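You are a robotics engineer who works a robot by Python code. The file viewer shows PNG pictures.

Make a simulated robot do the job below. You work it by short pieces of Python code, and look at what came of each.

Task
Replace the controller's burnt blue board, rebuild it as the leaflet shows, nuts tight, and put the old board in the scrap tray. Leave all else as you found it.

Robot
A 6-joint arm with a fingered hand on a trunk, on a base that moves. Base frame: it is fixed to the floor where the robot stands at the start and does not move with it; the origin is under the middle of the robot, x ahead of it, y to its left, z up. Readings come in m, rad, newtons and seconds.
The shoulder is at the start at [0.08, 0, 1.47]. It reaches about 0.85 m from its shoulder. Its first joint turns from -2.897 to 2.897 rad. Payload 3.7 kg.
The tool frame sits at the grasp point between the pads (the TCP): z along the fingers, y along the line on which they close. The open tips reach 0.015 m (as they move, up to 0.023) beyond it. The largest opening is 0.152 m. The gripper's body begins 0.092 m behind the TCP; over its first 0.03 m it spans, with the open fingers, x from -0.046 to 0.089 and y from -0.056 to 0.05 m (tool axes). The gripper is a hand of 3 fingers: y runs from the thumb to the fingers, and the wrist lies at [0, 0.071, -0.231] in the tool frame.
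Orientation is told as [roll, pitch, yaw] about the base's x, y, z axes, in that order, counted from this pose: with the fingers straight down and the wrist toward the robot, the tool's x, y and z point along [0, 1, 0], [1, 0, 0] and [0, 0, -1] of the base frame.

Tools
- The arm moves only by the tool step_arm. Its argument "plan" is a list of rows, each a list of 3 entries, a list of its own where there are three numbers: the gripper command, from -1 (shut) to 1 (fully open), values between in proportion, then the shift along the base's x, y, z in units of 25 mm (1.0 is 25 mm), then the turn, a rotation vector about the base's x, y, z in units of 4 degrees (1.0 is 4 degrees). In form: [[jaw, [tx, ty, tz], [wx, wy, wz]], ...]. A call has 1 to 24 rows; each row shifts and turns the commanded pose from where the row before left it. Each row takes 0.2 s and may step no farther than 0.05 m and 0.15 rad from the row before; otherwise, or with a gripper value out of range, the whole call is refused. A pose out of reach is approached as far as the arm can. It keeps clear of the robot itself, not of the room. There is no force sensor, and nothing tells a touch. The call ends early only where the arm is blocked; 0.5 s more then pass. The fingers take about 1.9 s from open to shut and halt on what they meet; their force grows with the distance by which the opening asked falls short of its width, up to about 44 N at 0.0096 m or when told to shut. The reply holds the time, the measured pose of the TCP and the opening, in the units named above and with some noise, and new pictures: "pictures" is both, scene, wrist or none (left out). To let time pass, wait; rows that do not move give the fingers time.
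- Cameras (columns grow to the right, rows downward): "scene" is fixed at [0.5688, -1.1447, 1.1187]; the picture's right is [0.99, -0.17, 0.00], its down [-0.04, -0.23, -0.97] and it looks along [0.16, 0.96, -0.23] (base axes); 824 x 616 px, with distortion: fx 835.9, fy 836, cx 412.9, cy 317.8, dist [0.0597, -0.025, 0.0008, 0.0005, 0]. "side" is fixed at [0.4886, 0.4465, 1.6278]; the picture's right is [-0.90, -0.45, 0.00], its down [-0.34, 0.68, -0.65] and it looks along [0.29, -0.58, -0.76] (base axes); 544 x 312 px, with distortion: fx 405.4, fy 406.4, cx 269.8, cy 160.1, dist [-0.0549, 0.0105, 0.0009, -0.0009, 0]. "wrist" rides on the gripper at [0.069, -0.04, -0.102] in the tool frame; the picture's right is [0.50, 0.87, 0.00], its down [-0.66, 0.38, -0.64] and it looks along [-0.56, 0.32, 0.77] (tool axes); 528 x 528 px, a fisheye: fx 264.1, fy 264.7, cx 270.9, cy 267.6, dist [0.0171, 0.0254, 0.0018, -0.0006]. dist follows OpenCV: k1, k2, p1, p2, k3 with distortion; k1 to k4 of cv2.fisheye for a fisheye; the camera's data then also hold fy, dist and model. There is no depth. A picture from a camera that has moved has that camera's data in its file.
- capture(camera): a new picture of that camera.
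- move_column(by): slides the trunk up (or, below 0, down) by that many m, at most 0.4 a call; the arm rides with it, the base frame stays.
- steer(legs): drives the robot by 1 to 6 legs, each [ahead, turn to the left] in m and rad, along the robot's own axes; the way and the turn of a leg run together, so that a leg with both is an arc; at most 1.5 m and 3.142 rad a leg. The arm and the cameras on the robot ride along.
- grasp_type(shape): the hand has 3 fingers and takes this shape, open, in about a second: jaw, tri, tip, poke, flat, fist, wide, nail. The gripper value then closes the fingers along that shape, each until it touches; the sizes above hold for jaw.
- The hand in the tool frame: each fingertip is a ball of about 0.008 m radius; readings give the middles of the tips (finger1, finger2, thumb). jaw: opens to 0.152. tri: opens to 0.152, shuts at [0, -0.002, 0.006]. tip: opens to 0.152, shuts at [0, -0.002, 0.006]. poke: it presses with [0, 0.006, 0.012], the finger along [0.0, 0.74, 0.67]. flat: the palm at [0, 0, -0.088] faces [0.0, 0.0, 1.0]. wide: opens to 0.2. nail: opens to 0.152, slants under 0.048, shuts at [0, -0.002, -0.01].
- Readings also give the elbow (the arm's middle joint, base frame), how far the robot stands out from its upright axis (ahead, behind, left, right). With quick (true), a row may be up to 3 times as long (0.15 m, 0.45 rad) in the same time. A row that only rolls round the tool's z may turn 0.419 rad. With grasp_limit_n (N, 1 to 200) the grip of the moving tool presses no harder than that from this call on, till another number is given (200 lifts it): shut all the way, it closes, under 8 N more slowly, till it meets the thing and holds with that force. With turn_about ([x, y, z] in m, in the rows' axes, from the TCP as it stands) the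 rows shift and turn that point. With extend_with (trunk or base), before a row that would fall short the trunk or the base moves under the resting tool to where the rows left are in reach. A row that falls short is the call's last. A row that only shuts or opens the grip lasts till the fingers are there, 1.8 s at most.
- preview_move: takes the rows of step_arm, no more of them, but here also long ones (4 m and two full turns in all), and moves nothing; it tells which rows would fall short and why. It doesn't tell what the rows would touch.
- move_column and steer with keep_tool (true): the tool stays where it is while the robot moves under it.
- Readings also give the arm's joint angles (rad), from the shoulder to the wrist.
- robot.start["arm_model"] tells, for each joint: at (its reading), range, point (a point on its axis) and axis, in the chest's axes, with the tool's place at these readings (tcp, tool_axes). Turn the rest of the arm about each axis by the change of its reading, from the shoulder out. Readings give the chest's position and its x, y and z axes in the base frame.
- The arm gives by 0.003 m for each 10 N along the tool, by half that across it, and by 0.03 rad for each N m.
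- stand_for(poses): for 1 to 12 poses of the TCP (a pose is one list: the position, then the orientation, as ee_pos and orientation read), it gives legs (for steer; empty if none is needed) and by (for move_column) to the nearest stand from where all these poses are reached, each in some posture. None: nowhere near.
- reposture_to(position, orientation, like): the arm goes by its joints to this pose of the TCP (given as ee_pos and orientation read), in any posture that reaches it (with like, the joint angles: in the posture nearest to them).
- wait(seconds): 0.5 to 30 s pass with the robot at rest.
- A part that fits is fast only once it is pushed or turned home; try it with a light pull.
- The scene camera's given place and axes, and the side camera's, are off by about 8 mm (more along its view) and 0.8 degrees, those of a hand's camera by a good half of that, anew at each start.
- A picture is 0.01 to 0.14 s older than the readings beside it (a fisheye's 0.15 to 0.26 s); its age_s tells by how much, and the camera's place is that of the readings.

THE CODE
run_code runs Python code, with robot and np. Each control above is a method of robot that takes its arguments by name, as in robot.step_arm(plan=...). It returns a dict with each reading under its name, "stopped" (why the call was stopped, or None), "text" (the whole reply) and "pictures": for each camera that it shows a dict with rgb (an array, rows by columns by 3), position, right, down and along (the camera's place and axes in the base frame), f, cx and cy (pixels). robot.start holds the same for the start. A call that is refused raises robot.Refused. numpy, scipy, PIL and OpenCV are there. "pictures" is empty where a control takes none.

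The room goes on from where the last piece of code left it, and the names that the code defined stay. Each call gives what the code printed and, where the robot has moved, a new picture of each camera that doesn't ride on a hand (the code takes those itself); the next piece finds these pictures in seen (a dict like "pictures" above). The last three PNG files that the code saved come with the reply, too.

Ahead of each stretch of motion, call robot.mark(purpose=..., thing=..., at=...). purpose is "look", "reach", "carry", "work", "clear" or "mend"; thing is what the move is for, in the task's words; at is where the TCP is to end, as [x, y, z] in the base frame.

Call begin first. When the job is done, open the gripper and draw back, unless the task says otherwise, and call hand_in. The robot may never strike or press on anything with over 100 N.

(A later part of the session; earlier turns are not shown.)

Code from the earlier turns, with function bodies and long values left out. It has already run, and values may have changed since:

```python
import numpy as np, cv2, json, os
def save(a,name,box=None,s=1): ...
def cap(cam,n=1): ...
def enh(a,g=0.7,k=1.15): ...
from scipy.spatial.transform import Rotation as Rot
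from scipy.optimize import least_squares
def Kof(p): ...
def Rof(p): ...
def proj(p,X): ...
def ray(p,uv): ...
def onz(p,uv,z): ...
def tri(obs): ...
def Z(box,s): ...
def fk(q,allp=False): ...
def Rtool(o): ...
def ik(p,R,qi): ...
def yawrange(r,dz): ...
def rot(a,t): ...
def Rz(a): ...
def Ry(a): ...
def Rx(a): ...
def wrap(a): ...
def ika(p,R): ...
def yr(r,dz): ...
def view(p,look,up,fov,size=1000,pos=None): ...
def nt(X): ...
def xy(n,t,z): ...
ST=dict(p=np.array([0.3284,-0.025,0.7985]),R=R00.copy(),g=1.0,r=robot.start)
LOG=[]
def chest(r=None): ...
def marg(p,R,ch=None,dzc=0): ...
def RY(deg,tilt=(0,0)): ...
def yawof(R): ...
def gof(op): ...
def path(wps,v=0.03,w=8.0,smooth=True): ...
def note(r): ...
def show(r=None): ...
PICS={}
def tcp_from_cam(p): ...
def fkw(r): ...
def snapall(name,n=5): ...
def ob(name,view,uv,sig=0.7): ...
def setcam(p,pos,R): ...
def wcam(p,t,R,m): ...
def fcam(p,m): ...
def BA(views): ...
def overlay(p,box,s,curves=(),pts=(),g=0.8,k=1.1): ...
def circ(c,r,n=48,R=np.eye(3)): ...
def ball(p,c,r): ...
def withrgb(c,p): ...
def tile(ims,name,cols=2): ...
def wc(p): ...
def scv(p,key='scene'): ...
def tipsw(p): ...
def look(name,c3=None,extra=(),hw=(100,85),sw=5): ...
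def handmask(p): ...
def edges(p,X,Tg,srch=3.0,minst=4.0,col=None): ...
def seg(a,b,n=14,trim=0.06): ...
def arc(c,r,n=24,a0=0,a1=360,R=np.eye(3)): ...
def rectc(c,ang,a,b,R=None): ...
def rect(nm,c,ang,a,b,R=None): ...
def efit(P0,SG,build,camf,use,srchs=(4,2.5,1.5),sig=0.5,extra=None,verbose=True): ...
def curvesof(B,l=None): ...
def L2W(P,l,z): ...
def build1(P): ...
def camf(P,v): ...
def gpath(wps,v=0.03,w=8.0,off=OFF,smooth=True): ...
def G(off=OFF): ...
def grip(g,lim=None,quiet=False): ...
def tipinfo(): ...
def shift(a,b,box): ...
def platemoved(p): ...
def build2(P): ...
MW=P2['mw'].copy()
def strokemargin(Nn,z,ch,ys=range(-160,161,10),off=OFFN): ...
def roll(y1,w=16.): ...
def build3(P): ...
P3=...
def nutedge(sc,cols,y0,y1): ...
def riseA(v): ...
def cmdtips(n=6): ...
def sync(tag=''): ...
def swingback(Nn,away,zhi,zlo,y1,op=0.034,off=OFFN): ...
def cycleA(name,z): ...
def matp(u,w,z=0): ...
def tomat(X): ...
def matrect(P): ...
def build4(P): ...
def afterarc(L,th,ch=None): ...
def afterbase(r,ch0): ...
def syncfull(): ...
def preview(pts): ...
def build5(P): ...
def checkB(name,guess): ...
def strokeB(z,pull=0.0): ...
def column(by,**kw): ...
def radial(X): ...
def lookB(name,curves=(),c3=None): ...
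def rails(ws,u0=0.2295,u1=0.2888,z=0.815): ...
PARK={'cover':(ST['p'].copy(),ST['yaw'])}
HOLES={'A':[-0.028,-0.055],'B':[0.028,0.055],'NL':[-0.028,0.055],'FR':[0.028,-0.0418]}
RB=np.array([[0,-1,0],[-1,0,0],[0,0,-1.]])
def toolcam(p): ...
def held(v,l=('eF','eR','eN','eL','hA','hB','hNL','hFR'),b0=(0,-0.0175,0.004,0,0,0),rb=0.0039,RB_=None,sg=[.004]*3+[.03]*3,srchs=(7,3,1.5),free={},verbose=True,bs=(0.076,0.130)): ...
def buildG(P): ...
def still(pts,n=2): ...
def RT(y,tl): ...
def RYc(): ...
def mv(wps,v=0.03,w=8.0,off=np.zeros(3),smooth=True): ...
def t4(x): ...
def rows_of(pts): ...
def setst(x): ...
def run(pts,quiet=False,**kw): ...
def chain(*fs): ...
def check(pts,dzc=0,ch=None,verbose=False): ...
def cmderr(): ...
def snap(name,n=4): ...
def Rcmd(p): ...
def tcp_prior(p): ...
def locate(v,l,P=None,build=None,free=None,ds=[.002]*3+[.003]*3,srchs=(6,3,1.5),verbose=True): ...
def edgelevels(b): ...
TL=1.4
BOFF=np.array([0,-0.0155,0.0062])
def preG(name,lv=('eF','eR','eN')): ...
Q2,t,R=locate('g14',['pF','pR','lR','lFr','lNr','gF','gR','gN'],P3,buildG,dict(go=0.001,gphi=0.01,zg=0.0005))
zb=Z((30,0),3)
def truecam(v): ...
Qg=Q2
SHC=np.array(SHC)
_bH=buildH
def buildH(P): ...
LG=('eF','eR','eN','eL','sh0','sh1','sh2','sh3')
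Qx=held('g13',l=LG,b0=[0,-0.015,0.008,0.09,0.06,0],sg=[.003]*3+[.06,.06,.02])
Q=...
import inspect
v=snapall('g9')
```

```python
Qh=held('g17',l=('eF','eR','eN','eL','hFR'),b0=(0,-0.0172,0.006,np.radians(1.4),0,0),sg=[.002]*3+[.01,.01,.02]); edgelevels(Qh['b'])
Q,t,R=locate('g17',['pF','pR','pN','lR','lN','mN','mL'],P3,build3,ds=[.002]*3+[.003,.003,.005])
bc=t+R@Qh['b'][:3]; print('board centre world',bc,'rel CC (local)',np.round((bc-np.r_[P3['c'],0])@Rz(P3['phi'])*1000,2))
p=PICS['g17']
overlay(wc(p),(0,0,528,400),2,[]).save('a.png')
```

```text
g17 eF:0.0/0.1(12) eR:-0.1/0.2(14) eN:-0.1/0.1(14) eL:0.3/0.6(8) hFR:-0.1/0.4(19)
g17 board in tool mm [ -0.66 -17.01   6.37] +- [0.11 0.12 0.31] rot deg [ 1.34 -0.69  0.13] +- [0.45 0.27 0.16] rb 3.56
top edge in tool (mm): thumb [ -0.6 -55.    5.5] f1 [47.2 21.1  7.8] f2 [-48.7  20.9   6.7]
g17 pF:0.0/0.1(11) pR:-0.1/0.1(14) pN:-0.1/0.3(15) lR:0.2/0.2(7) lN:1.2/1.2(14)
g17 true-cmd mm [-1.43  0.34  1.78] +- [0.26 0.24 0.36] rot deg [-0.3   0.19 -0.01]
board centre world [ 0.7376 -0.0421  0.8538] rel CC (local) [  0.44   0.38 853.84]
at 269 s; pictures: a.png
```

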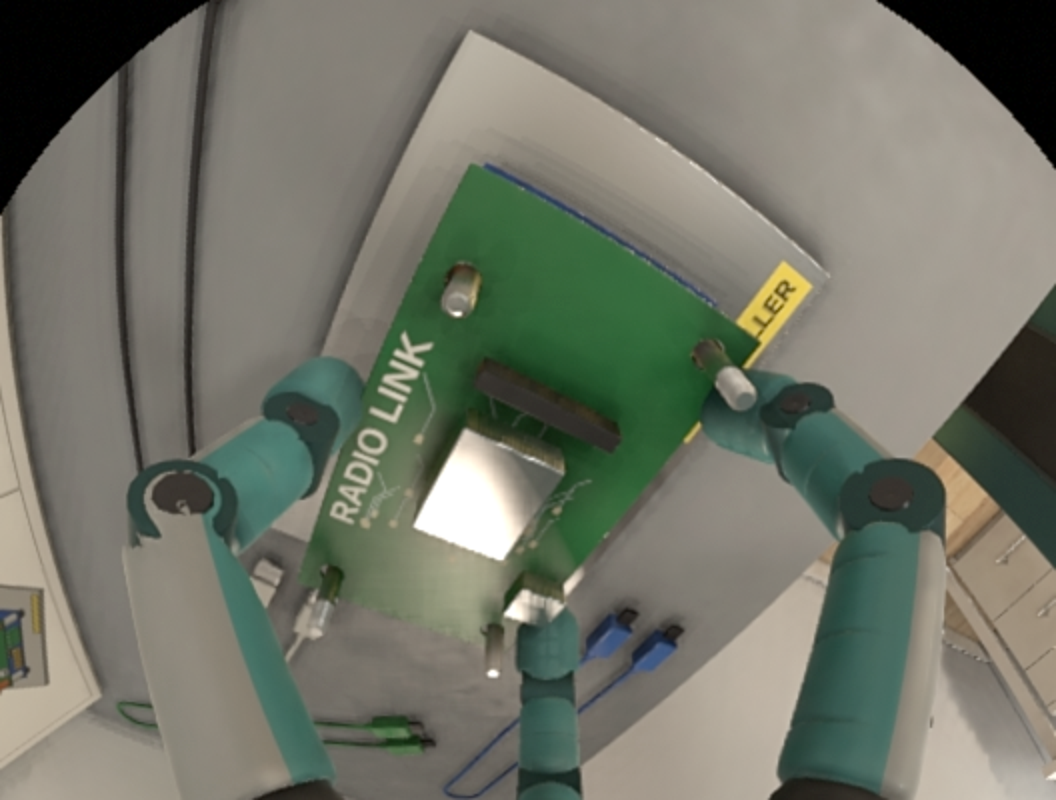

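```python
p0=ST['p'].copy(); dxy=Rz(P3['phi'])@np.array([-0.0005,-0.0003,0])
robot.mark(purpose='carry',thing='green board',at=[float(a) for a in matp(0.259,0.08,0.823)])
pts=mv([(p0+dxy+[0,0,0.006],),(p0+dxy+[0,0,0.036],)],v=0.0035)
print(len(pts),check(pts)); run(still(pts,2))
p=snapall('g18'); lookB('g18')
Qh=held('g18',l=('eF','eR','eN','eL','hFR','hA','hB','hNL'),b0=(0,-0.0172,0.006,np.radians(1.4),0,0),sg=[.002]*3+[.01,.01,.02]); edgelevels(Qh['b']); platemoved(p)
```

```text
12 0.284
t 272.3 cmd [ 0.7227 -0.0366  0.8949] 157.4 | d(mm) [ 0.2 -1.3 -0.3] ori [  0.6  -1.4 157.5] open 0.0938 stop None chest z 1.3401
g18 eF:-0.6/0.6(10) eR:0.1/0.5(10) eN:0.4/0.4(1) eL:1.3/1.3(4) hFR:-0.6/0.6(14) hA:0.5/0.9(8) hNL:-0.1/0.3(19)
g18 board in tool mm [  0.52 -15.95   5.31] +- [0.16 0.12 0.42] rot deg [ 1.1  -1.16  1.84] +- [0.54 0.31 0.15] rb 3.55
top edge in tool (mm): thumb [  1.7 -53.9   4.6] f1 [47.3 23.6  7. ] f2 [-48.7  20.5   5. ]
plate shift px (scene) [ 0.73 -0.06] [ 1.37 -0.16]
at 272 s; pictures: scene, side, a.png, b.png
```

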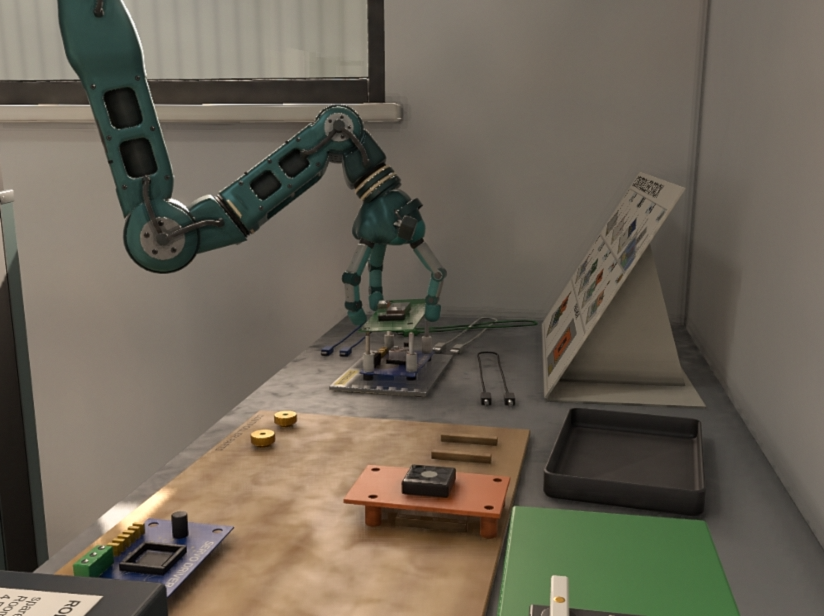

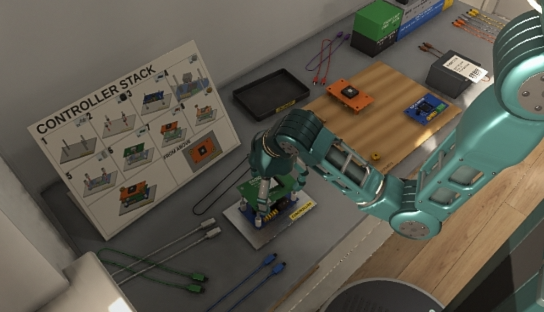

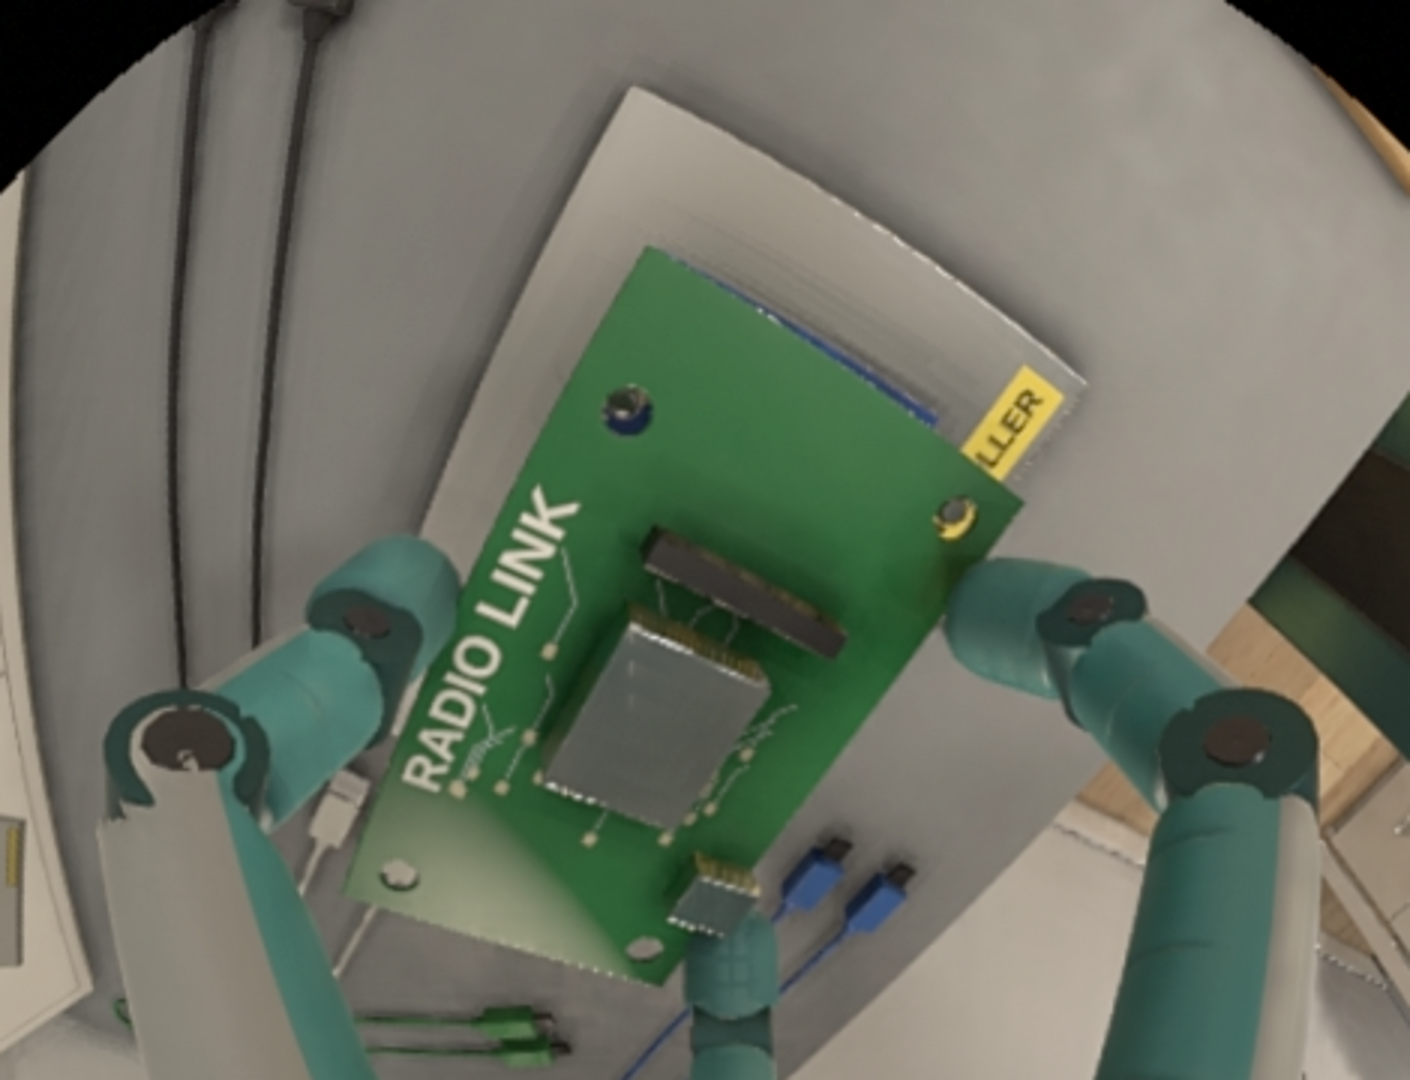

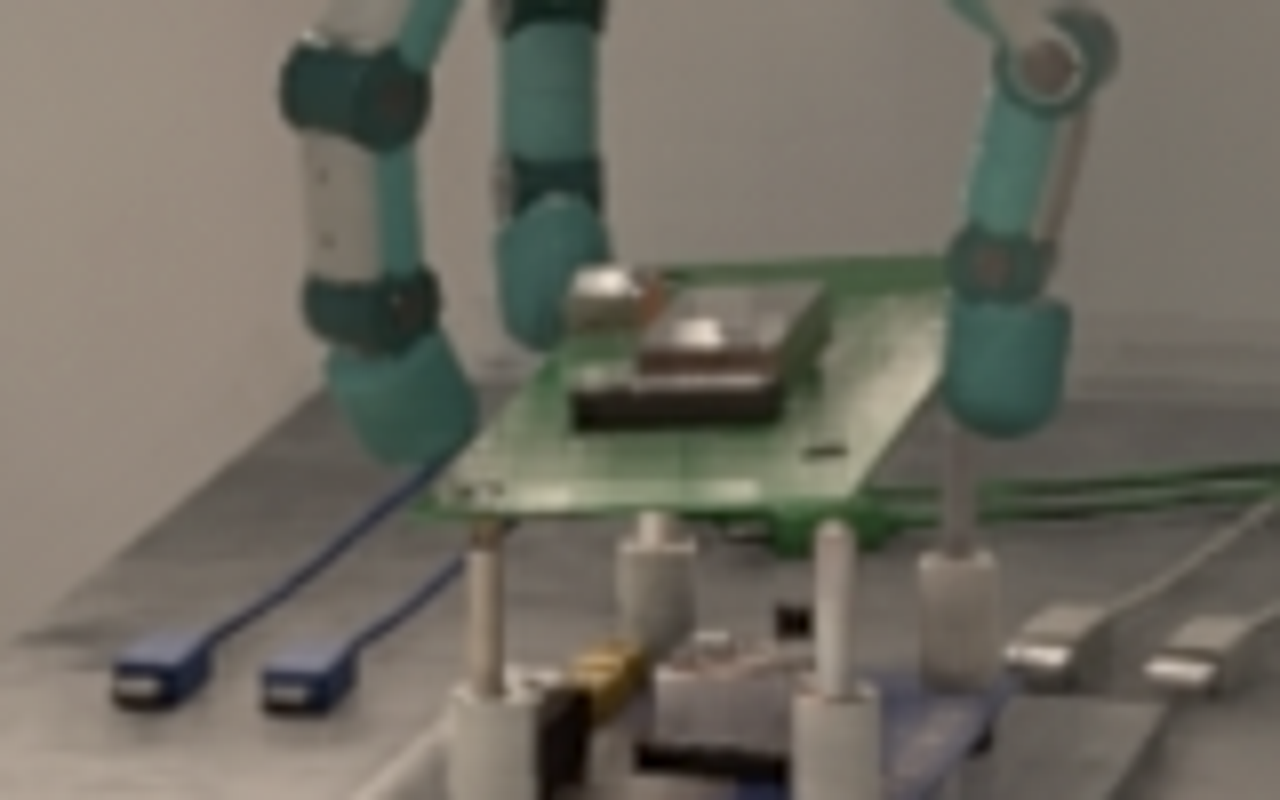

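```python
p=PICS['g18']; c=toolcam(p)
# hand-picked corners/holes in a.png (box 30,0; x3)
f=lambda x,y:np.array([x/3+30-0.33,y/3-0.33])
obs={'FRc':(f(648,246),(0.038,-0.065)),'NRc':(f(1024,502),(-0.038,-0.065)),'NLc':(f(663,987),(-0.038,0.065)),'FLc':(f(345,893),(0.038,0.065)),
 'hFR':(f(628,410),HOLES['FR']),'hA':(f(955,517),HOLES['A']),'hB':(f(399,876),HOLES['B']),'hNL':(f(645,948),HOLES['NL'])}
def res(b):
    R=Rot.from_rotvec(b[3:]).as_matrix()@RB
    return np.concatenate([proj(c,b[:3]+R@np.r_[l,0])[0]-uv for uv,l in obs.values()])
r=least_squares(res,[0,-0.017,0.006,0,0,0],x_scale=[.001]*3+[.01]*3); print(np.round(r.x[:3]*1000,1),np.round(np.degrees(r.x[3:]),1),np.round(r.fun,1))
Qh=held('g18',l=('eF','eR','eN','eL','hB','hNL'),b0=r.x,sg=[.002]*3+[.02,.02,.02],srchs=(3,2,1.5)); edgelevels(Qh['b'])
Q,t,R=locate('g18',['pF','pR','pN','lR','lN','mN','mL'],P3,build3,ds=[.002]*3+[.003,.003,.005])
Rb=Rot.from_rotvec(Qh['b'][3:]).as_matrix()@RB
for k,h in HOLES.items():
    X=t+R@(Qh['b'][:3]+Rb@np.r_[h,0]); print(k,np.round((X-L2W(P3,h,0))@Rz(P3['phi'])*1000,1))
print(ST['r']['fingertips'])
```

```text
[ -0.5 -15.7   9.3] [ 7.4 -8.3  2.2] [ 0.2 -0.7  0.1 -0.3  0.   0.  -0.8  0.  -0.   1.1 -0.5  0.   0.8 -0.6  0.1  0.4]
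g18 eF:0.0/0.1(13) eR:-0.0/0.3(14) eN:0.1/0.1(12) eL:0.2/0.3(10) hNL:-0.2/0.3(20)
g18 board in tool mm [ -0.35 -16.03   8.42] +- [0.16 0.1  0.47] rot deg [ 8.22 -7.84  2.26] +- [0.61 0.39 0.14] rb 3.71
top edge in tool (mm): thumb [  1.5 -53.6   3.1] f1 [45.3 23.  20.4] f2 [-49.7  20.1   7.1]
g18 pF:-0.0/0.1(13) pR:-0.1/0.1(14) pN:-1.1/1.1(3) lR:0.2/0.2(7) lN:0.1/0.1(16)
g18 true-cmd mm [-0.34 -0.71  0.76] +- [0.35 0.32 0.45] rot deg [-0.34  0.18  0.03]
A [ -1.2   1.  876.4]
B [  1.9  -2.6 897.3]
NL [  2.3   0.  890.8]
FR [ -1.2  -1.7 884.5]
[[0.0443, 0.0252, 0.0061], [-0.0457, 0.0259, 0.0067], [0.0004, -0.0615, 0.0063]]
at 272 s; pictures: none, as the robot has not moved
```

```python
def holeoffs(v,b,pose=None):
    t,R=pose or PICS[v]['pose']; Rb=Rot.from_rotvec(b[3:]).as_matrix()@RB; o={}
    for k,h in HOLES.items():
        X=t+R@(b[:3]+Rb@np.r_[h,0]); o[k]=(X-L2W(P3,h,0))@Rz(P3['phi'])
    H=np.array([HOLES[k] for k in o]); D=np.array([o[k][:2] for k in o])
    A=np.zeros((8,3)); A[0::2,0]=1; A[1::2,1]=1; A[0::2,2]=-H[:,1]; A[1::2,2]=H[:,0]
    x=np.linalg.lstsq(A,D.ravel(),rcond=None)[0]
    print(' '.join(f"{k}{np.round(a*1000,1).tolist()}" for k,a in o.items()),'| shift mm',np.round(x[:2]*1000,2),'yaw',round(np.degrees(x[2]),2))
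    return x
x=holeoffs('g18',Qh['b'])
# history: reading - command vs last motion
for (c,r) in LOG[-14:]:
    print(r['clock'],np.round(c['p'],4),round(c['yaw'],1),np.round((np.array(r['ee_pos'])-c['p'])*1000,1),r['joint angles'])
```

```text
A[-1.2, 1.0, 876.4] B[1.9, -2.6, 897.3] NL[2.3, 0.0, 890.8] FR[-1.2, -1.7, 884.5] | shift mm [ 0.31 -0.82] yaw -2.05
252.6 [ 0.7235 -0.0363  0.8497] 157.4 [-0.2 -1.1  1.2] [-0.169, 0.002, 0.0, 2.018, -0.346, -1.41, -2.651]
253.8 [ 0.7235 -0.0363  0.888 ] 157.4 [0.2 0.4 1. ] [-0.169, 0.044, 0.0, 2.126, -0.342, -1.55, -2.702]
255.5 [ 0.7235 -0.0363  0.888 ] 157.4 [0.3 0.4 0.8] [-0.169, 0.044, 0.0, 2.124, -0.342, -1.55, -2.702]
257.3 [ 0.7253 -0.0371  0.873 ] 157.4 [ 0.5 -0.1  0.7] [-0.164, 0.033, 0.0, 2.075, -0.34, -1.492, -2.686]
258.5 [ 0.7253 -0.0371  0.873 ] 157.4 [ 0.5 -0.1  0.8] [-0.164, 0.033, 0.0, 2.077, -0.34, -1.492, -2.686]
260.2 [ 0.7234 -0.0366  0.8501] 157.4 [ 0.7 -0.5 -0.6] [-0.152, 0.031, 0.0, 1.995, -0.316, -1.452, -2.674]
261.3 [ 0.7236 -0.0367  0.851 ] 157.4 [-0.  -0.1 -1.7] [-0.152, 0.031, 0.0, 1.995, -0.316, -1.452, -2.674]
263.0 [ 0.7236 -0.0367  0.86  ] 157.4 [ 0.9 -0.1 -0.7] [-0.152, 0.038, 0.0, 2.023, -0.314, -1.485, -2.686]
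264.0 [ 0.7236 -0.0367  0.856 ] 157.4 [ 1.1  1.2 -0.6] [-0.154, 0.037, 0.0, 2.011, -0.316, -1.471, -2.679]
264.7 [ 0.7236 -0.0367  0.856 ] 157.4 [ 0.9  1.1 -0.6] [-0.154, 0.037, 0.0, 2.011, -0.316, -1.471, -2.679]
265.8 [ 0.7232 -0.0365  0.8499] 157.4 [0.3 0.3 0.4] [-0.164, 0.016, 0.0, 2.004, -0.337, -1.431, -2.66]
267.3 [ 0.7232 -0.0365  0.8499] 157.4 [-1.   0.3 -0.7] [-0.166, 0.016, 0.0, 2.004, -0.337, -1.433, -2.66]
269.0 [ 0.7232 -0.0365  0.8589] 157.4 [-1.1  0.6  0.7] [-0.162, 0.024, 0.0, 2.032, -0.333, -1.466, -2.674]
272.3 [ 0.7227 -0.0366  0.8949] 157.4 [ 0.2 -1.3 -0.3] [-0.162, 0.068, 0.0, 2.128, -0.332, -1.597, -2.721]
at 272 s; pictures: none, as the robot has not moved
```

```python
def corr(x,dz,k=1.0,ky=1.0,tilt=None,off=BOFF,v=0.004):
    "rows that undo the planar offset x (controller frame) of the held board while going dz"
    c=ST['p']+RYc()@off
    return mv([(c-k*(Rz(P3['phi'])@np.r_[x[:2],0])+[0,0,dz],ST['yaw']-ky*np.degrees(x[2]),None,tilt)],v=v,off=off)
robot.mark(purpose='mend',thing='green board',at=[0.7232,-0.0365,0.852])
pts=corr(x,-0.009,ky=0.7); run(still(pts,2))
def meas(name,b0,l=('eF','eR','eN','eL','hB','hNL'),sg=[.002]*3+[.03,.03,.02],srchs=(5,2.5,1.5),pl=('pF','pR','pN','lR','lN','mN','mL')):
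    p=snapall(name); lookB(name)
    Qh=held(name,l=l,b0=b0,sg=sg,srchs=srchs); edgelevels(Qh['b'])
    locate(name,list(pl),P3,build3,ds=[.002]*3+[.003,.003,.005])
    return Qh['b'],holeoffs(name,Qh['b'])
b,x=meas('g19',Qh['b'])
```

```text
t 274.0 cmd [ 0.7225 -0.0361  0.8859] 158.8 | d(mm) [ 0.1 -0.   0.3] ori [  0.5  -1.5 158.9] open 0.0932 stop None chest z 1.3401
g19 eF:0.0/0.1(13) eR:0.1/0.5(13) eN:-0.0/0.1(12) eL:0.1/0.2(10) hNL:-0.2/0.4(20)
g19 board in tool mm [  0.95 -15.83   7.32] +- [0.17 0.1  0.53] rot deg [ 8.14 -6.56  2.68] +- [0.69 0.42 0.14] rb 3.63
top edge in tool (mm): thumb [  3.  -53.4   2.1] f1 [46.5 23.6 18.2] f2 [-48.8  19.9   7. ]
g19 pF:0.0/0.1(13) pR:-0.1/0.1(14) pN:-0.4/0.4(3) lR:0.2/0.2(7) lN:0.1/0.1(13)
g19 true-cmd mm [-0.5  -0.39  1.34] +- [0.33 0.3  0.45] rot deg [-0.23  0.14 -0.12]
A[-1.2, 0.2, 870.2] B[0.4, -2.3, 888.8] NL[0.8, -0.5, 882.4] FR[-1.4, -1.7, 878.0] | shift mm [-0.41 -1.07] yaw -1.22
at 274 s; pictures: scene, side, a.png, b.png
```

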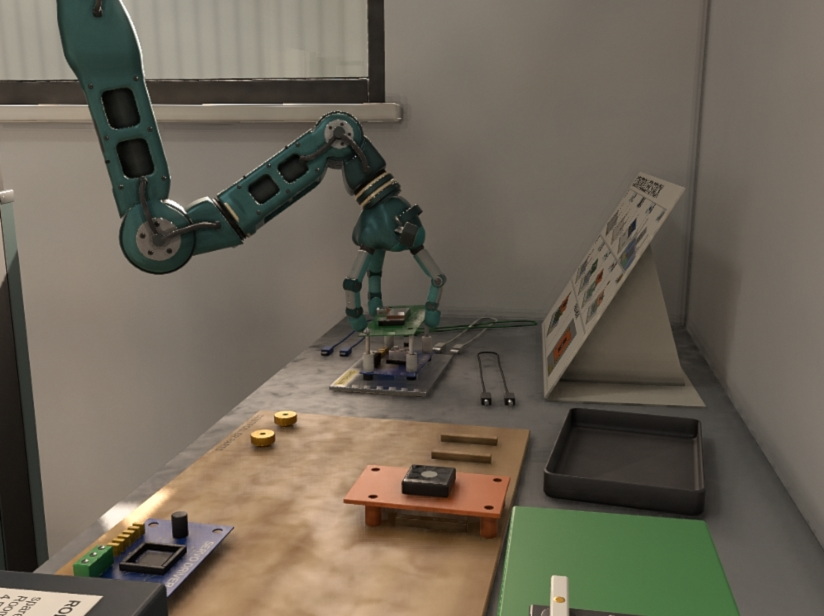

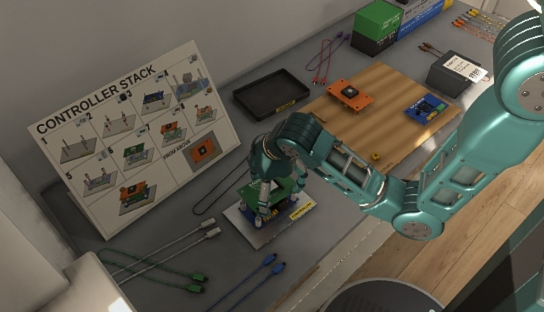

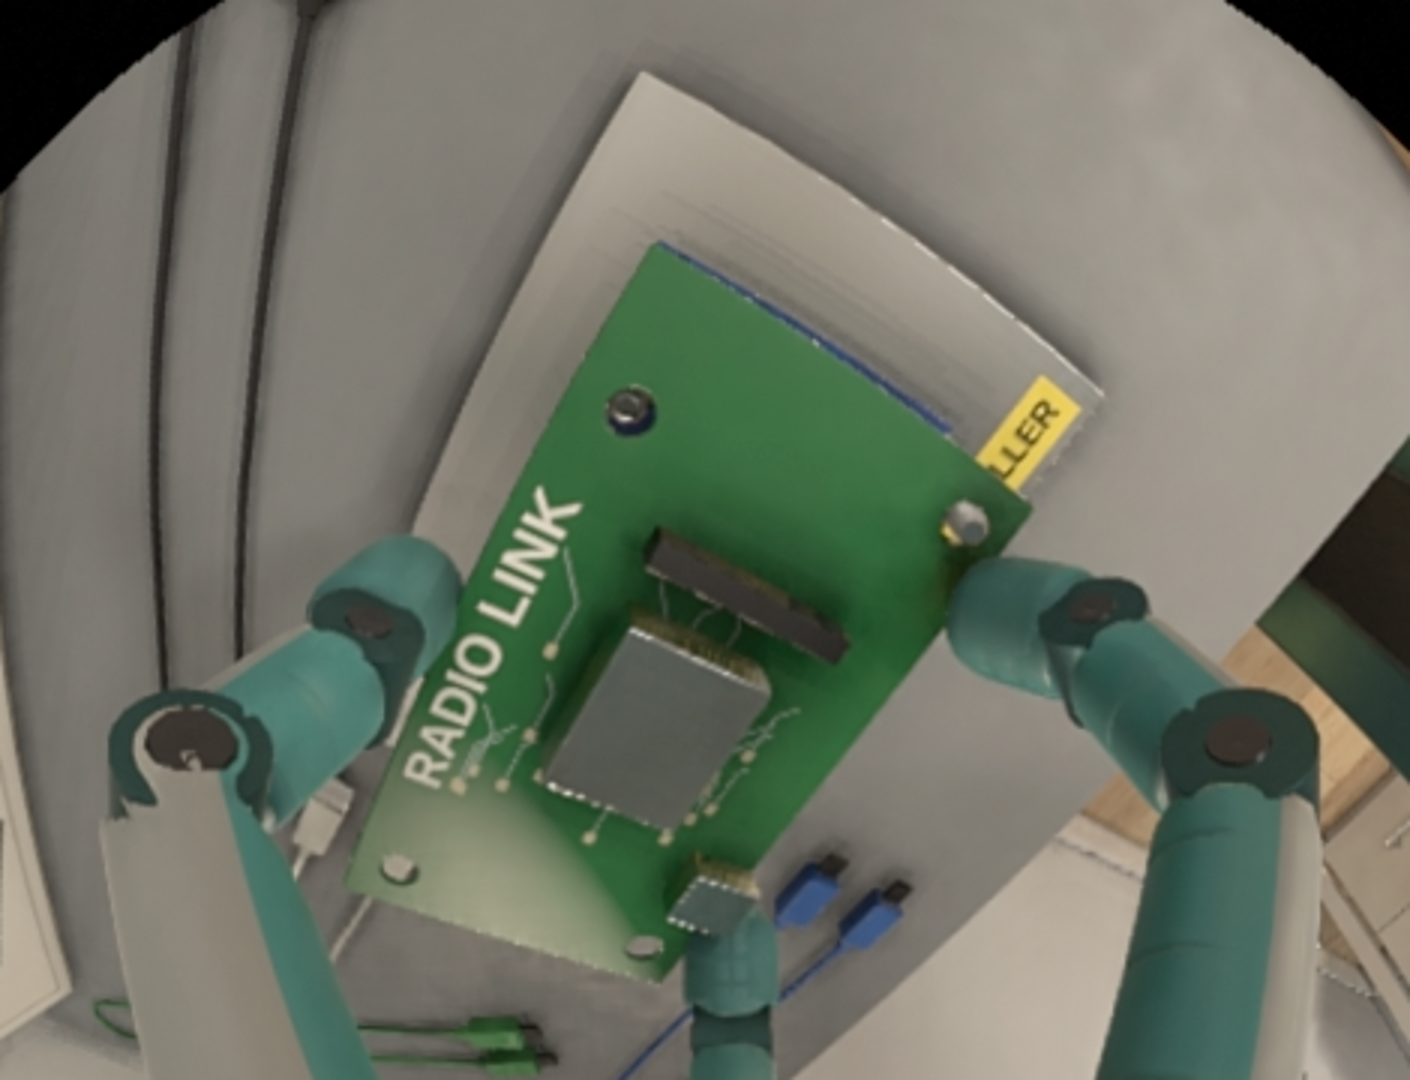

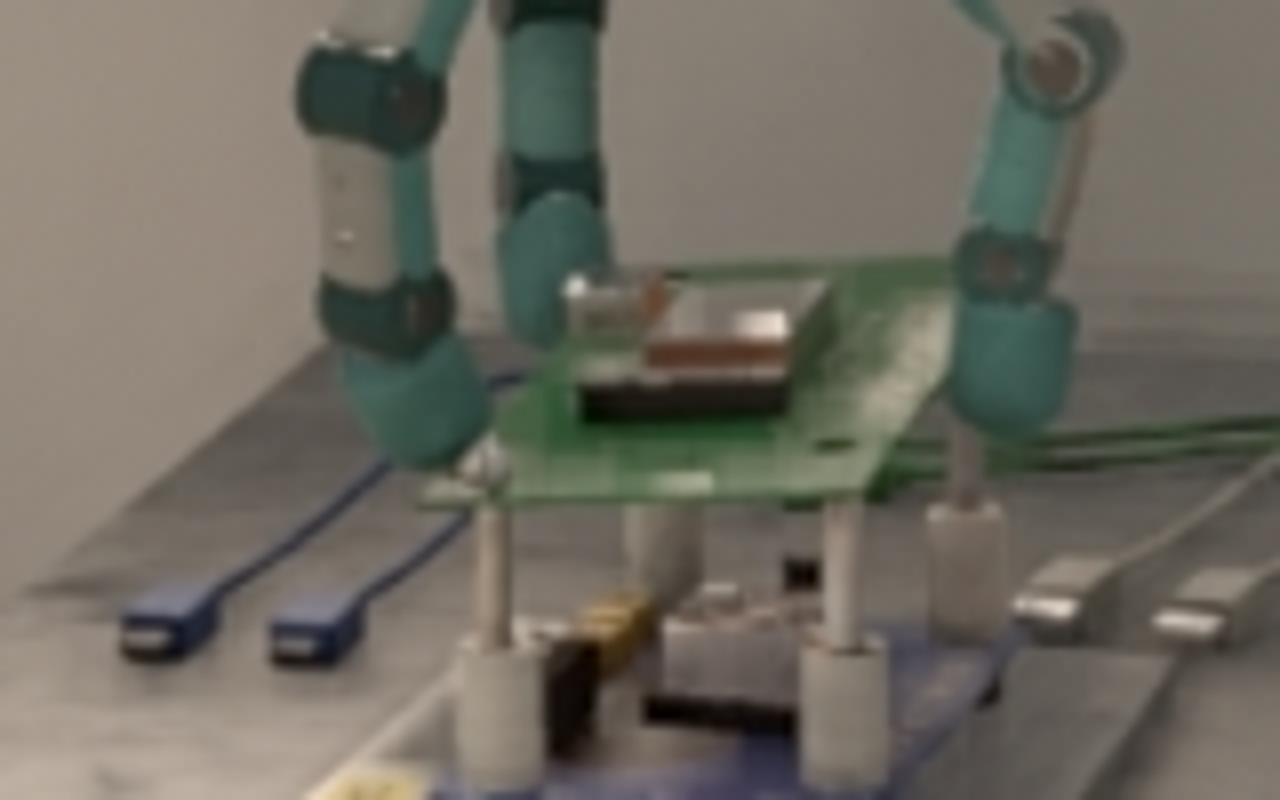

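```python
pts=chain(lambda:corr(x,-0.004,ky=0.7), lambda:mv([(ST['p']+[0,0,-0.013],)],v=0.004,smooth=False)); run(still(pts,2))
b,x=meas('g20',b)
```

```text
t 275.8 cmd [ 0.7233 -0.0355  0.8689] 159.7 | d(mm) [-0.2  1.2 -0.7] ori [  0.5  -1.4 159.5] open 0.0937 stop None chest z 1.3401
g20 eF:-0.1/0.4(8) eR:0.1/0.2(14) eN:-0.2/0.7(11) eL:-0.4/0.5(4) hNL:-0.2/0.3(14)
g20 board in tool mm [  2.08 -15.06   7.34] +- [0.13 0.14 0.77] rot deg [ 9.1  -5.57  3.03] +- [0.97 0.6  0.17] rb 3.6
top edge in tool (mm): thumb [  4.4 -52.5   1.4] f1 [47.5 24.6 18.1] f2 [-47.9  20.3   8.4]
g20 pF:-0.0/0.1(13) pR:-0.2/0.2(14) pN:-0.6/0.6(15) lR:0.3/0.3(7) lN:0.2/0.2(15)
g20 true-cmd mm [-0.62  0.47  2.  ] +- [0.27 0.26 0.33] rot deg [-0.19  0.12 -0.04]
A[-1.4, 0.5, 854.2] B[-0.9, -1.2, 872.1] NL[-0.4, -0.0, 864.8] FR[-1.7, -0.7, 862.8] | shift mm [-1.15 -0.37] yaw -0.63
at 276 s; pictures: scene, side, a.png, b.png
```

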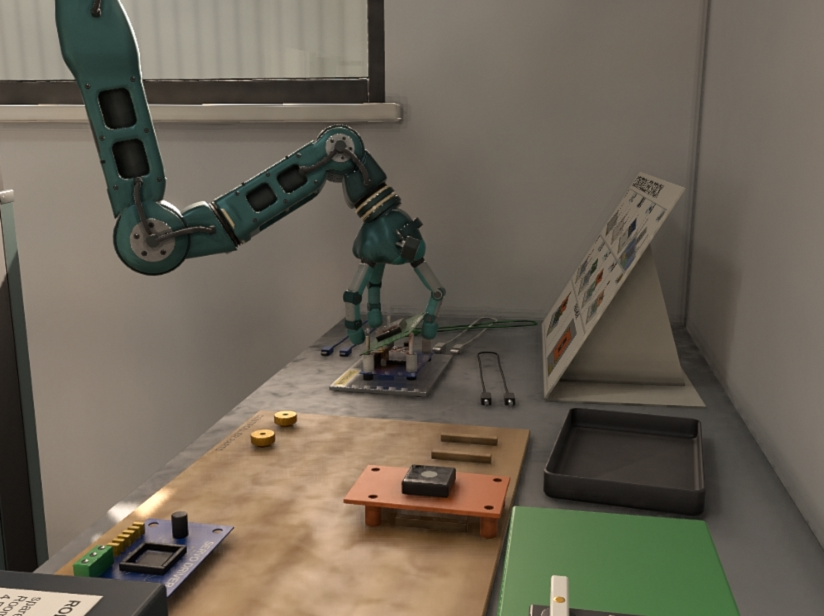

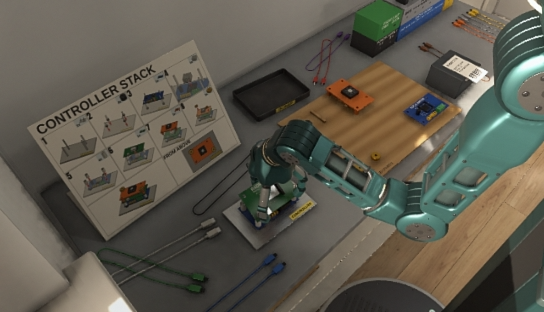

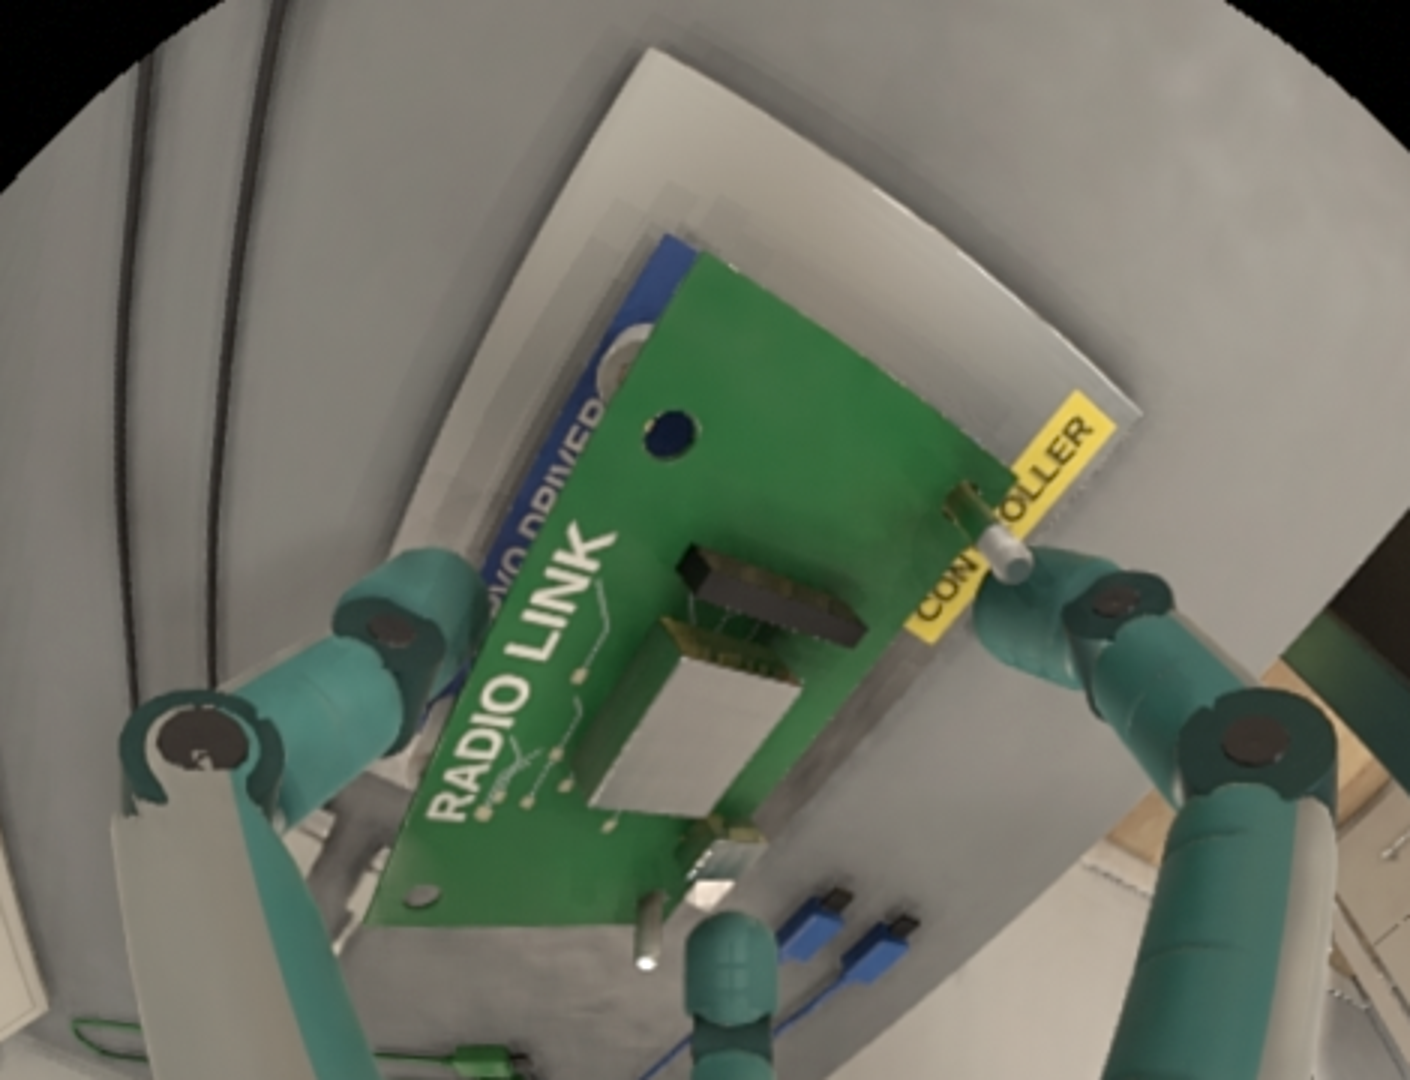

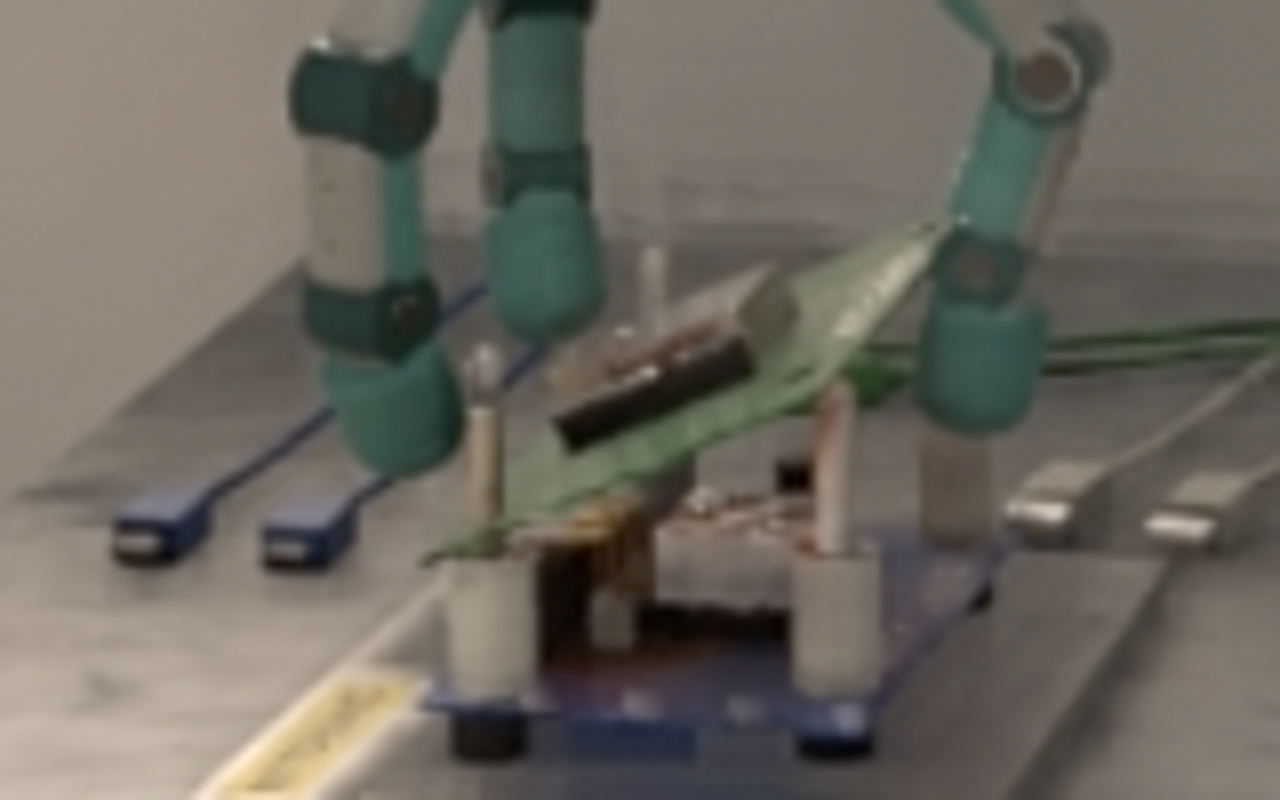

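```python
for (c,r) in LOG:
    if r['clock']>205: print(r['clock'],np.round(c['p'],4),round(c['yaw'],1),'g',round((c['g']+1)/2*152,1),'open',r['opening'],np.round(np.array(r['fingertips'])*1000,1).tolist())
print([(k,PICS[k]['r']['clock']) for k in PICS if k[0]=='g'])
```

```text
205.4 [ 0.7855 -0.0009  0.8877] 30.4 g 19.0 open 0.0237 [[15.8, 8.9, 5.3], [-14.8, 9.1, 5.4], [0.8, -18.6, 4.9]]
209.5 [ 0.7831 -0.0016  0.891 ] 173.0 g 19.0 open 0.0228 [[13.2, 6.6, 3.3], [-13.7, 7.0, 3.8], [-0.1, -16.6, 3.8]]
212.9 [ 0.5545 -0.3051  0.92  ] 100.0 g 19.0 open 0.0227 [[13.2, 6.6, 3.3], [-13.7, 7.0, 3.8], [-0.1, -16.6, 3.8]]
214.5 [ 0.5544 -0.3044  0.9201] 100.0 g 19.0 open 0.0227 [[13.2, 6.6, 3.3], [-13.7, 7.0, 3.8], [-0.1, -16.6, 3.8]]
215.9 [ 0.5545 -0.3051  0.8226] 100.0 g 19.0 open 0.0226 [[13.2, 6.6, 3.3], [-13.7, 7.0, 3.8], [-0.1, -16.6, 3.8]]
217.4 [ 0.5545 -0.3051  0.8226] 100.0 g 38.0 open 0.0373 [[23.4, 11.9, 6.3], [-22.8, 13.2, 6.2], [-0.1, -27.1, 6.0]]
220.5 [ 0.7223 -0.0361  0.935 ] 157.4 g 128.0 open 0.1235 [[62.1, 35.7, 5.5], [-61.7, 35.9, 6.4], [0.0, -71.8, 5.9]]
221.7 [ 0.7223 -0.0361  0.935 ] 157.4 g 128.0 open 0.1253 [[62.1, 35.7, 5.5], [-61.7, 35.9, 6.4], [0.0, -71.8, 5.9]]
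222.5 [ 0.7223 -0.0361  0.871 ] 157.4 g 128.0 open 0.1253 [[62.1, 35.7, 5.5], [-61.7, 35.9, 6.4], [0.0, -71.8, 5.9]]
223.9 [ 0.7223 -0.0361  0.871 ] 157.4 g 100.0 open 0.0869 [[40.7, 23.2, 5.6], [-38.7, 23.9, 5.8], [0.1, -59.1, 5.9]]
224.6 [ 0.7223 -0.0361  0.871 ] 157.4 g 100.0 open 0.0879 [[41.4, 24.1, 6.1], [-39.0, 23.1, 6.2], [0.1, -59.1, 5.9]]
227.2 [ 0.7209 -0.0358  0.921 ] 157.4 g 100.0 open 0.0887 [[41.4, 24.1, 6.1], [-39.0, 23.1, 6.2], [0.1, -59.1, 5.9]]
230.6 [ 0.7042 -0.4778  0.845 ] 67.8 g 100.0 open 0.0888 [[41.4, 24.1, 6.1], [-41.0, 22.4, 6.5], [0.1, -59.1, 5.9]]
231.7 [ 0.7042 -0.4778  0.8302] 67.8 g 100.0 open 0.0887 [[42.4, 23.8, 6.9], [-41.0, 22.4, 6.5], [0.1, -59.1, 5.9]]
232.9 [ 0.7042 -0.4778  0.8302] 67.8 g 122.0 open 0.1203 [[59.9, 35.3, 5.8], [-60.0, 33.6, 6.8], [0.0, -69.6, 5.5]]
236.4 [ 0.7209 -0.0355  0.908 ] 157.4 g 125.0 open 0.1232 [[61.1, 34.4, 6.2], [-59.9, 35.0, 7.3], [0.1, -69.6, 5.9]]
238.2 [ 0.7221 -0.0363  0.8478] 157.4 g 125.0 open 0.1232 [[61.1, 34.4, 6.2], [-59.9, 35.0, 7.3], [0.1, -69.6, 5.9]]
239.5 [ 0.7221 -0.0363  0.8478] 157.4 g 100.0 open 0.0868 [[39.0, 23.1, 5.0], [-40.1, 23.1, 6.1], [-0.3, -58.2, 5.8]]
240.4 [ 0.7221 -0.0363  0.8478] 157.4 g 108.0 open 0.1046 [[53.9, 30.8, 6.6], [-53.1, 30.6, 6.3], [0.2, -62.9, 6.1]]
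241.4 [ 0.7221 -0.0363  0.8517] 157.4 g 122.0 open 0.1201 [[60.1, 33.5, 5.9], [-58.4, 33.6, 6.8], [0.3, -69.4, 5.6]]
242.7 [ 0.7216 -0.0357  0.852 ] 157.4 g 98.0 open 0.0973 [[47.6, 27.3, 6.1], [-47.9, 28.1, 6.8], [-1.0, -61.4, 6.0]]
245.6 [ 0.7216 -0.0357  0.9   ] 157.4 g 98.0 open 0.0979 [[50.2, 28.1, 5.9], [-49.9, 28.9, 6.2], [-0.2, -56.9, 6.1]]
247.4 [ 0.7235 -0.0361  0.8491] 157.4 g 120.0 open 0.1192 [[58.4, 33.1, 6.9], [-59.1, 34.0, 5.5], [0.1, -67.6, 5.4]]
248.9 [ 0.7235 -0.0363  0.8485] 157.4 g 80.0 open 0.0849 [[38.5, 21.7, 6.7], [-38.2, 21.9, 6.0], [-0.1, -58.2, 6.1]]
250.2 [ 0.7235 -0.0363  0.8565] 157.4 g 80.0 open 0.0844 [[37.3, 21.6, 5.9], [-36.9, 22.7, 5.5], [0.8, -59.5, 5.2]]
251.0 [ 0.7235 -0.0363  0.8497] 157.4 g 80.0 open 0.0835 [[36.6, 20.9, 4.9], [-37.5, 20.7, 6.2], [-0.3, -58.1, 5.7]]
252.2 [ 0.7235 -0.0363  0.8497] 157.4 g 120.0 open 0.1199 [[59.8, 33.6, 5.6], [-59.3, 34.3, 5.6], [-0.1, -67.9, 6.0]]
252.6 [ 0.7235 -0.0363  0.8497] 157.4 g 120.0 open 0.1199 [[59.2, 33.8, 5.9], [-59.3, 34.3, 5.6], [-0.1, -67.9, 6.0]]
253.8 [ 0.7235 -0.0363  0.888 ] 157.4 g 120.0 open 0.1199 [[59.2, 33.8, 5.9], [-59.3, 34.3, 5.6], [-0.1, -67.9, 6.0]]
255.5 [ 0.7235 -0.0363  0.888 ] 157.4 g 76.0 open 0.0754 [[39.3, 22.4, 5.3], [-38.7, 22.9, 6.5], [-0.2, -45.4, 6.0]]
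257.3 [ 0.7253 -0.0371  0.873 ] 157.4 g 76.0 open 0.076 [[39.3, 22.4, 5.3], [-39.9, 23.1, 5.6], [-0.2, -45.4, 6.0]]
258.5 [ 0.7253 -0.0371  0.873 ] 157.4 g 120.0 open 0.1175 [[58.6, 34.8, 6.4], [-58.8, 34.3, 6.2], [0.4, -68.5, 5.8]]
260.2 [ 0.7234 -0.0366  0.8501] 157.4 g 120.0 open 0.1175 [[58.6, 34.8, 6.4], [-58.8, 34.3, 6.2], [0.4, -68.5, 5.8]]
261.3 [ 0.7236 -0.0367  0.851 ] 157.4 g 94.0 open 0.0958 [[46.0, 26.9, 5.8], [-47.7, 26.8, 7.5], [-0.1, -58.1, 6.1]]
263.0 [ 0.7236 -0.0367  0.86  ] 157.4 g 94.0 open 0.0935 [[45.5, 26.1, 5.0], [-47.4, 27.3, 6.0], [0.3, -55.9, 6.6]]
264.0 [ 0.7236 -0.0367  0.856 ] 157.4 g 106.0 open 0.1045 [[52.3, 30.0, 5.9], [-52.7, 30.6, 7.0], [-0.3, -61.8, 6.6]]
264.7 [ 0.7236 -0.0367  0.856 ] 157.4 g 119.0 open 0.1163 [[58.7, 34.3, 5.9], [-58.6, 34.7, 6.6], [0.0, -67.9, 5.9]]
265.8 [ 0.7232 -0.0365  0.8499] 157.4 g 119.0 open 0.1164 [[58.7, 34.3, 5.9], [-58.6, 34.7, 6.6], [0.0, -67.9, 5.9]]
267.3 [ 0.7232 -0.0365  0.8499] 157.4 g 94.0 open 0.0946 [[45.3, 26.0, 6.5], [-45.7, 25.9, 6.7], [0.4, -61.5, 6.3]]
269.0 [ 0.7232 -0.0365  0.8589] 157.4 g 94.0 open 0.0938 [[45.3, 26.0, 6.5], [-45.7, 25.9, 6.7], [0.4, -61.5, 6.3]]
272.3 [ 0.7227 -0.0366  0.8949] 157.4 g 94.0 open 0.0938 [[44.3, 25.2, 6.1], [-45.7, 25.9, 6.7], [0.4, -61.5, 6.3]]
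274.0 [ 0.7225 -0.0361  0.8859] 158.8 g 94.0 open 0.0932 [[42.9, 25.1, 5.4], [-45.9, 25.8, 6.9], [0.1, -59.3, 5.6]]
275.8 [ 0.7233 -0.0355  0.8689] 159.7 g 94.0 open 0.0937 [[47.5, 27.9, 6.4], [-48.1, 28.4, 5.8], [-0.2, -55.5, 5.7]]
[('g0', 236.4), ('g1', 239.5), ('g2', 241.4), ('g3', 242.7), ('g4', 245.6), ('g5', 247.4), ('g6', 248.9), ('g7', 250.2), ('g8', 252.6), ('g9', 269.0), ('g10', 257.3), ('g11', 260.2), ('g12', 261.3), ('g13', 263.0), ('g14', 265.8), ('g15', 267.3), ('g16', 269.0), ('g17', 269.0), ('g18', 272.3), ('g19', 274.0), ('g20', 275.8)]
at 276 s; pictures: none, as the robot has not moved
```

```python
print(SHC*1000)
f=lambda x,y:np.array([x/3+30-0.33,y/3-0.33])
def fitb(v,obs,b0):
    c=toolcam(PICS[v])
    def res(b):
        R=Rot.from_rotvec(b[3:]).as_matrix()@RB
        return np.concatenate([proj(c,b[:3]+R@np.r_[l,0][:3])[0]-uv for uv,l in obs])
    r=least_squares(res,b0,x_scale=[.001]*3+[.01]*3); print(np.round(r.x[:3]*1000,1),np.round(np.degrees(r.x[3:]),1),np.round(r.fun,1)); return r.x
b20=fitb('g20',[(f(704,253),(0.038,-0.065)),(f(1020,478),(-0.038,-0.065)),(f(364,925),(0.038,0.065)),(f(670,434),HOLES['FR']),(f(422,896),HOLES['B']),(f(965,500),HOLES['A']),(f(653,902),HOLES['NL'])],[0,-0.012,0.01,0.4,0,0])
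Qh=held('g20',l=('eF','eR','eN','eL','hB','hFR'),b0=b20,sg=[.002]*3+[.02,.02,.02],srchs=(3,2,1.5)); b20=Qh['b']; holeoffs('g20',b20)
def bpose(v,b):
    t,R=PICS[v]['pose']; return t+R@b[:3],R@Rot.from_rotvec(b[3:]).as_matrix()@RB
c20,R20=bpose('g20',b20); print(c20,np.round(Rz(P3['phi']).T@R20,3))
# refit g17 level pose
b17=held('g17',l=('eF','eR','eN','eL','hFR'),b0=(0,-0.0172,0.006,np.radians(1.4),0,0),sg=[.002]*3+[.01,.01,.02])['b']
b19=held('g19',l=('eF','eR','eN','eL','hB','hNL','hFR'),b0=(0.00095,-0.0158,0.0073,0.142,-0.114,0.047),sg=[.002]*3+[.01,.01,.02])['b']
ims=[]
for v in ('g17','g19','g20'):
    ims.append(overlay(wc(v),(200,160,340,330),6,[]))
tile(ims,'a.png',3)
ims=[]
for v in ('g17','g19','g20'):
    ims.append(overlay(scv(v),(355,295,435,360),9,[]))
tile(ims,'b.png',2)
```

```text
[[ 12.6973 -11.454    6.    ]
 [-14.1202 -11.943    6.    ]
 [-14.5419  21.0472   6.    ]
 [ 12.0557  21.5532   6.    ]]
[  1.9 -12.5   8.7] [26.7 -2.8  2.7] [ 0.1 -1.1  0.7  0.4 -0.1  0.   0.   0.7  0.8 -0.1 -1.4  0.4 -0.  -0.2]
g20 eF:0.7/0.7(12) eR:-0.1/0.2(14) eN:-0.1/0.2(17) eL:0.1/0.2(11) hFR:-0.1/0.3(20)
g20 board in tool mm [  1.86 -12.92   8.7 ] +- [0.12 0.17 0.41] rot deg [27.29 -2.71  3.06] +- [0.28 0.23 0.19] rb 3.63
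A[-0.7, 0.6, 846.8] B[-6.0, -1.0, 876.9] NL[-0.4, 0.4, 852.6] FR[-6.2, -0.9, 871.8] | shift mm [-3.33 -0.23] yaw -0.29
[ 0.7339 -0.0412  0.8619] [[ 0.9    0.003 -0.435]
 [-0.025  0.999 -0.047]
 [ 0.435  0.053  0.899]]
g17 eF:0.0/0.1(12) eR:-0.1/0.2(14) eN:-0.1/0.1(14) eL:0.3/0.6(8) hFR:-0.1/0.4(19)
g17 board in tool mm [ -0.66 -17.01   6.37] +- [0.11 0.12 0.31] rot deg [ 1.34 -0.69  0.13] +- [0.45 0.27 0.16] rb 3.56
g19 eF:-0.1/0.1(13) eR:0.4/0.8(14) eN:0.0/0.1(12) eL:0.1/0.2(10) hNL:-0.1/0.3(20) hFR:-0.1/0.2(20)
g19 board in tool mm [  0.53 -15.83   7.27] +- [0.15 0.09 0.35] rot deg [ 8.22 -6.23  2.58] +- [0.4  0.24 0.12] rb 3.58
at 276 s; pictures: b.png
```

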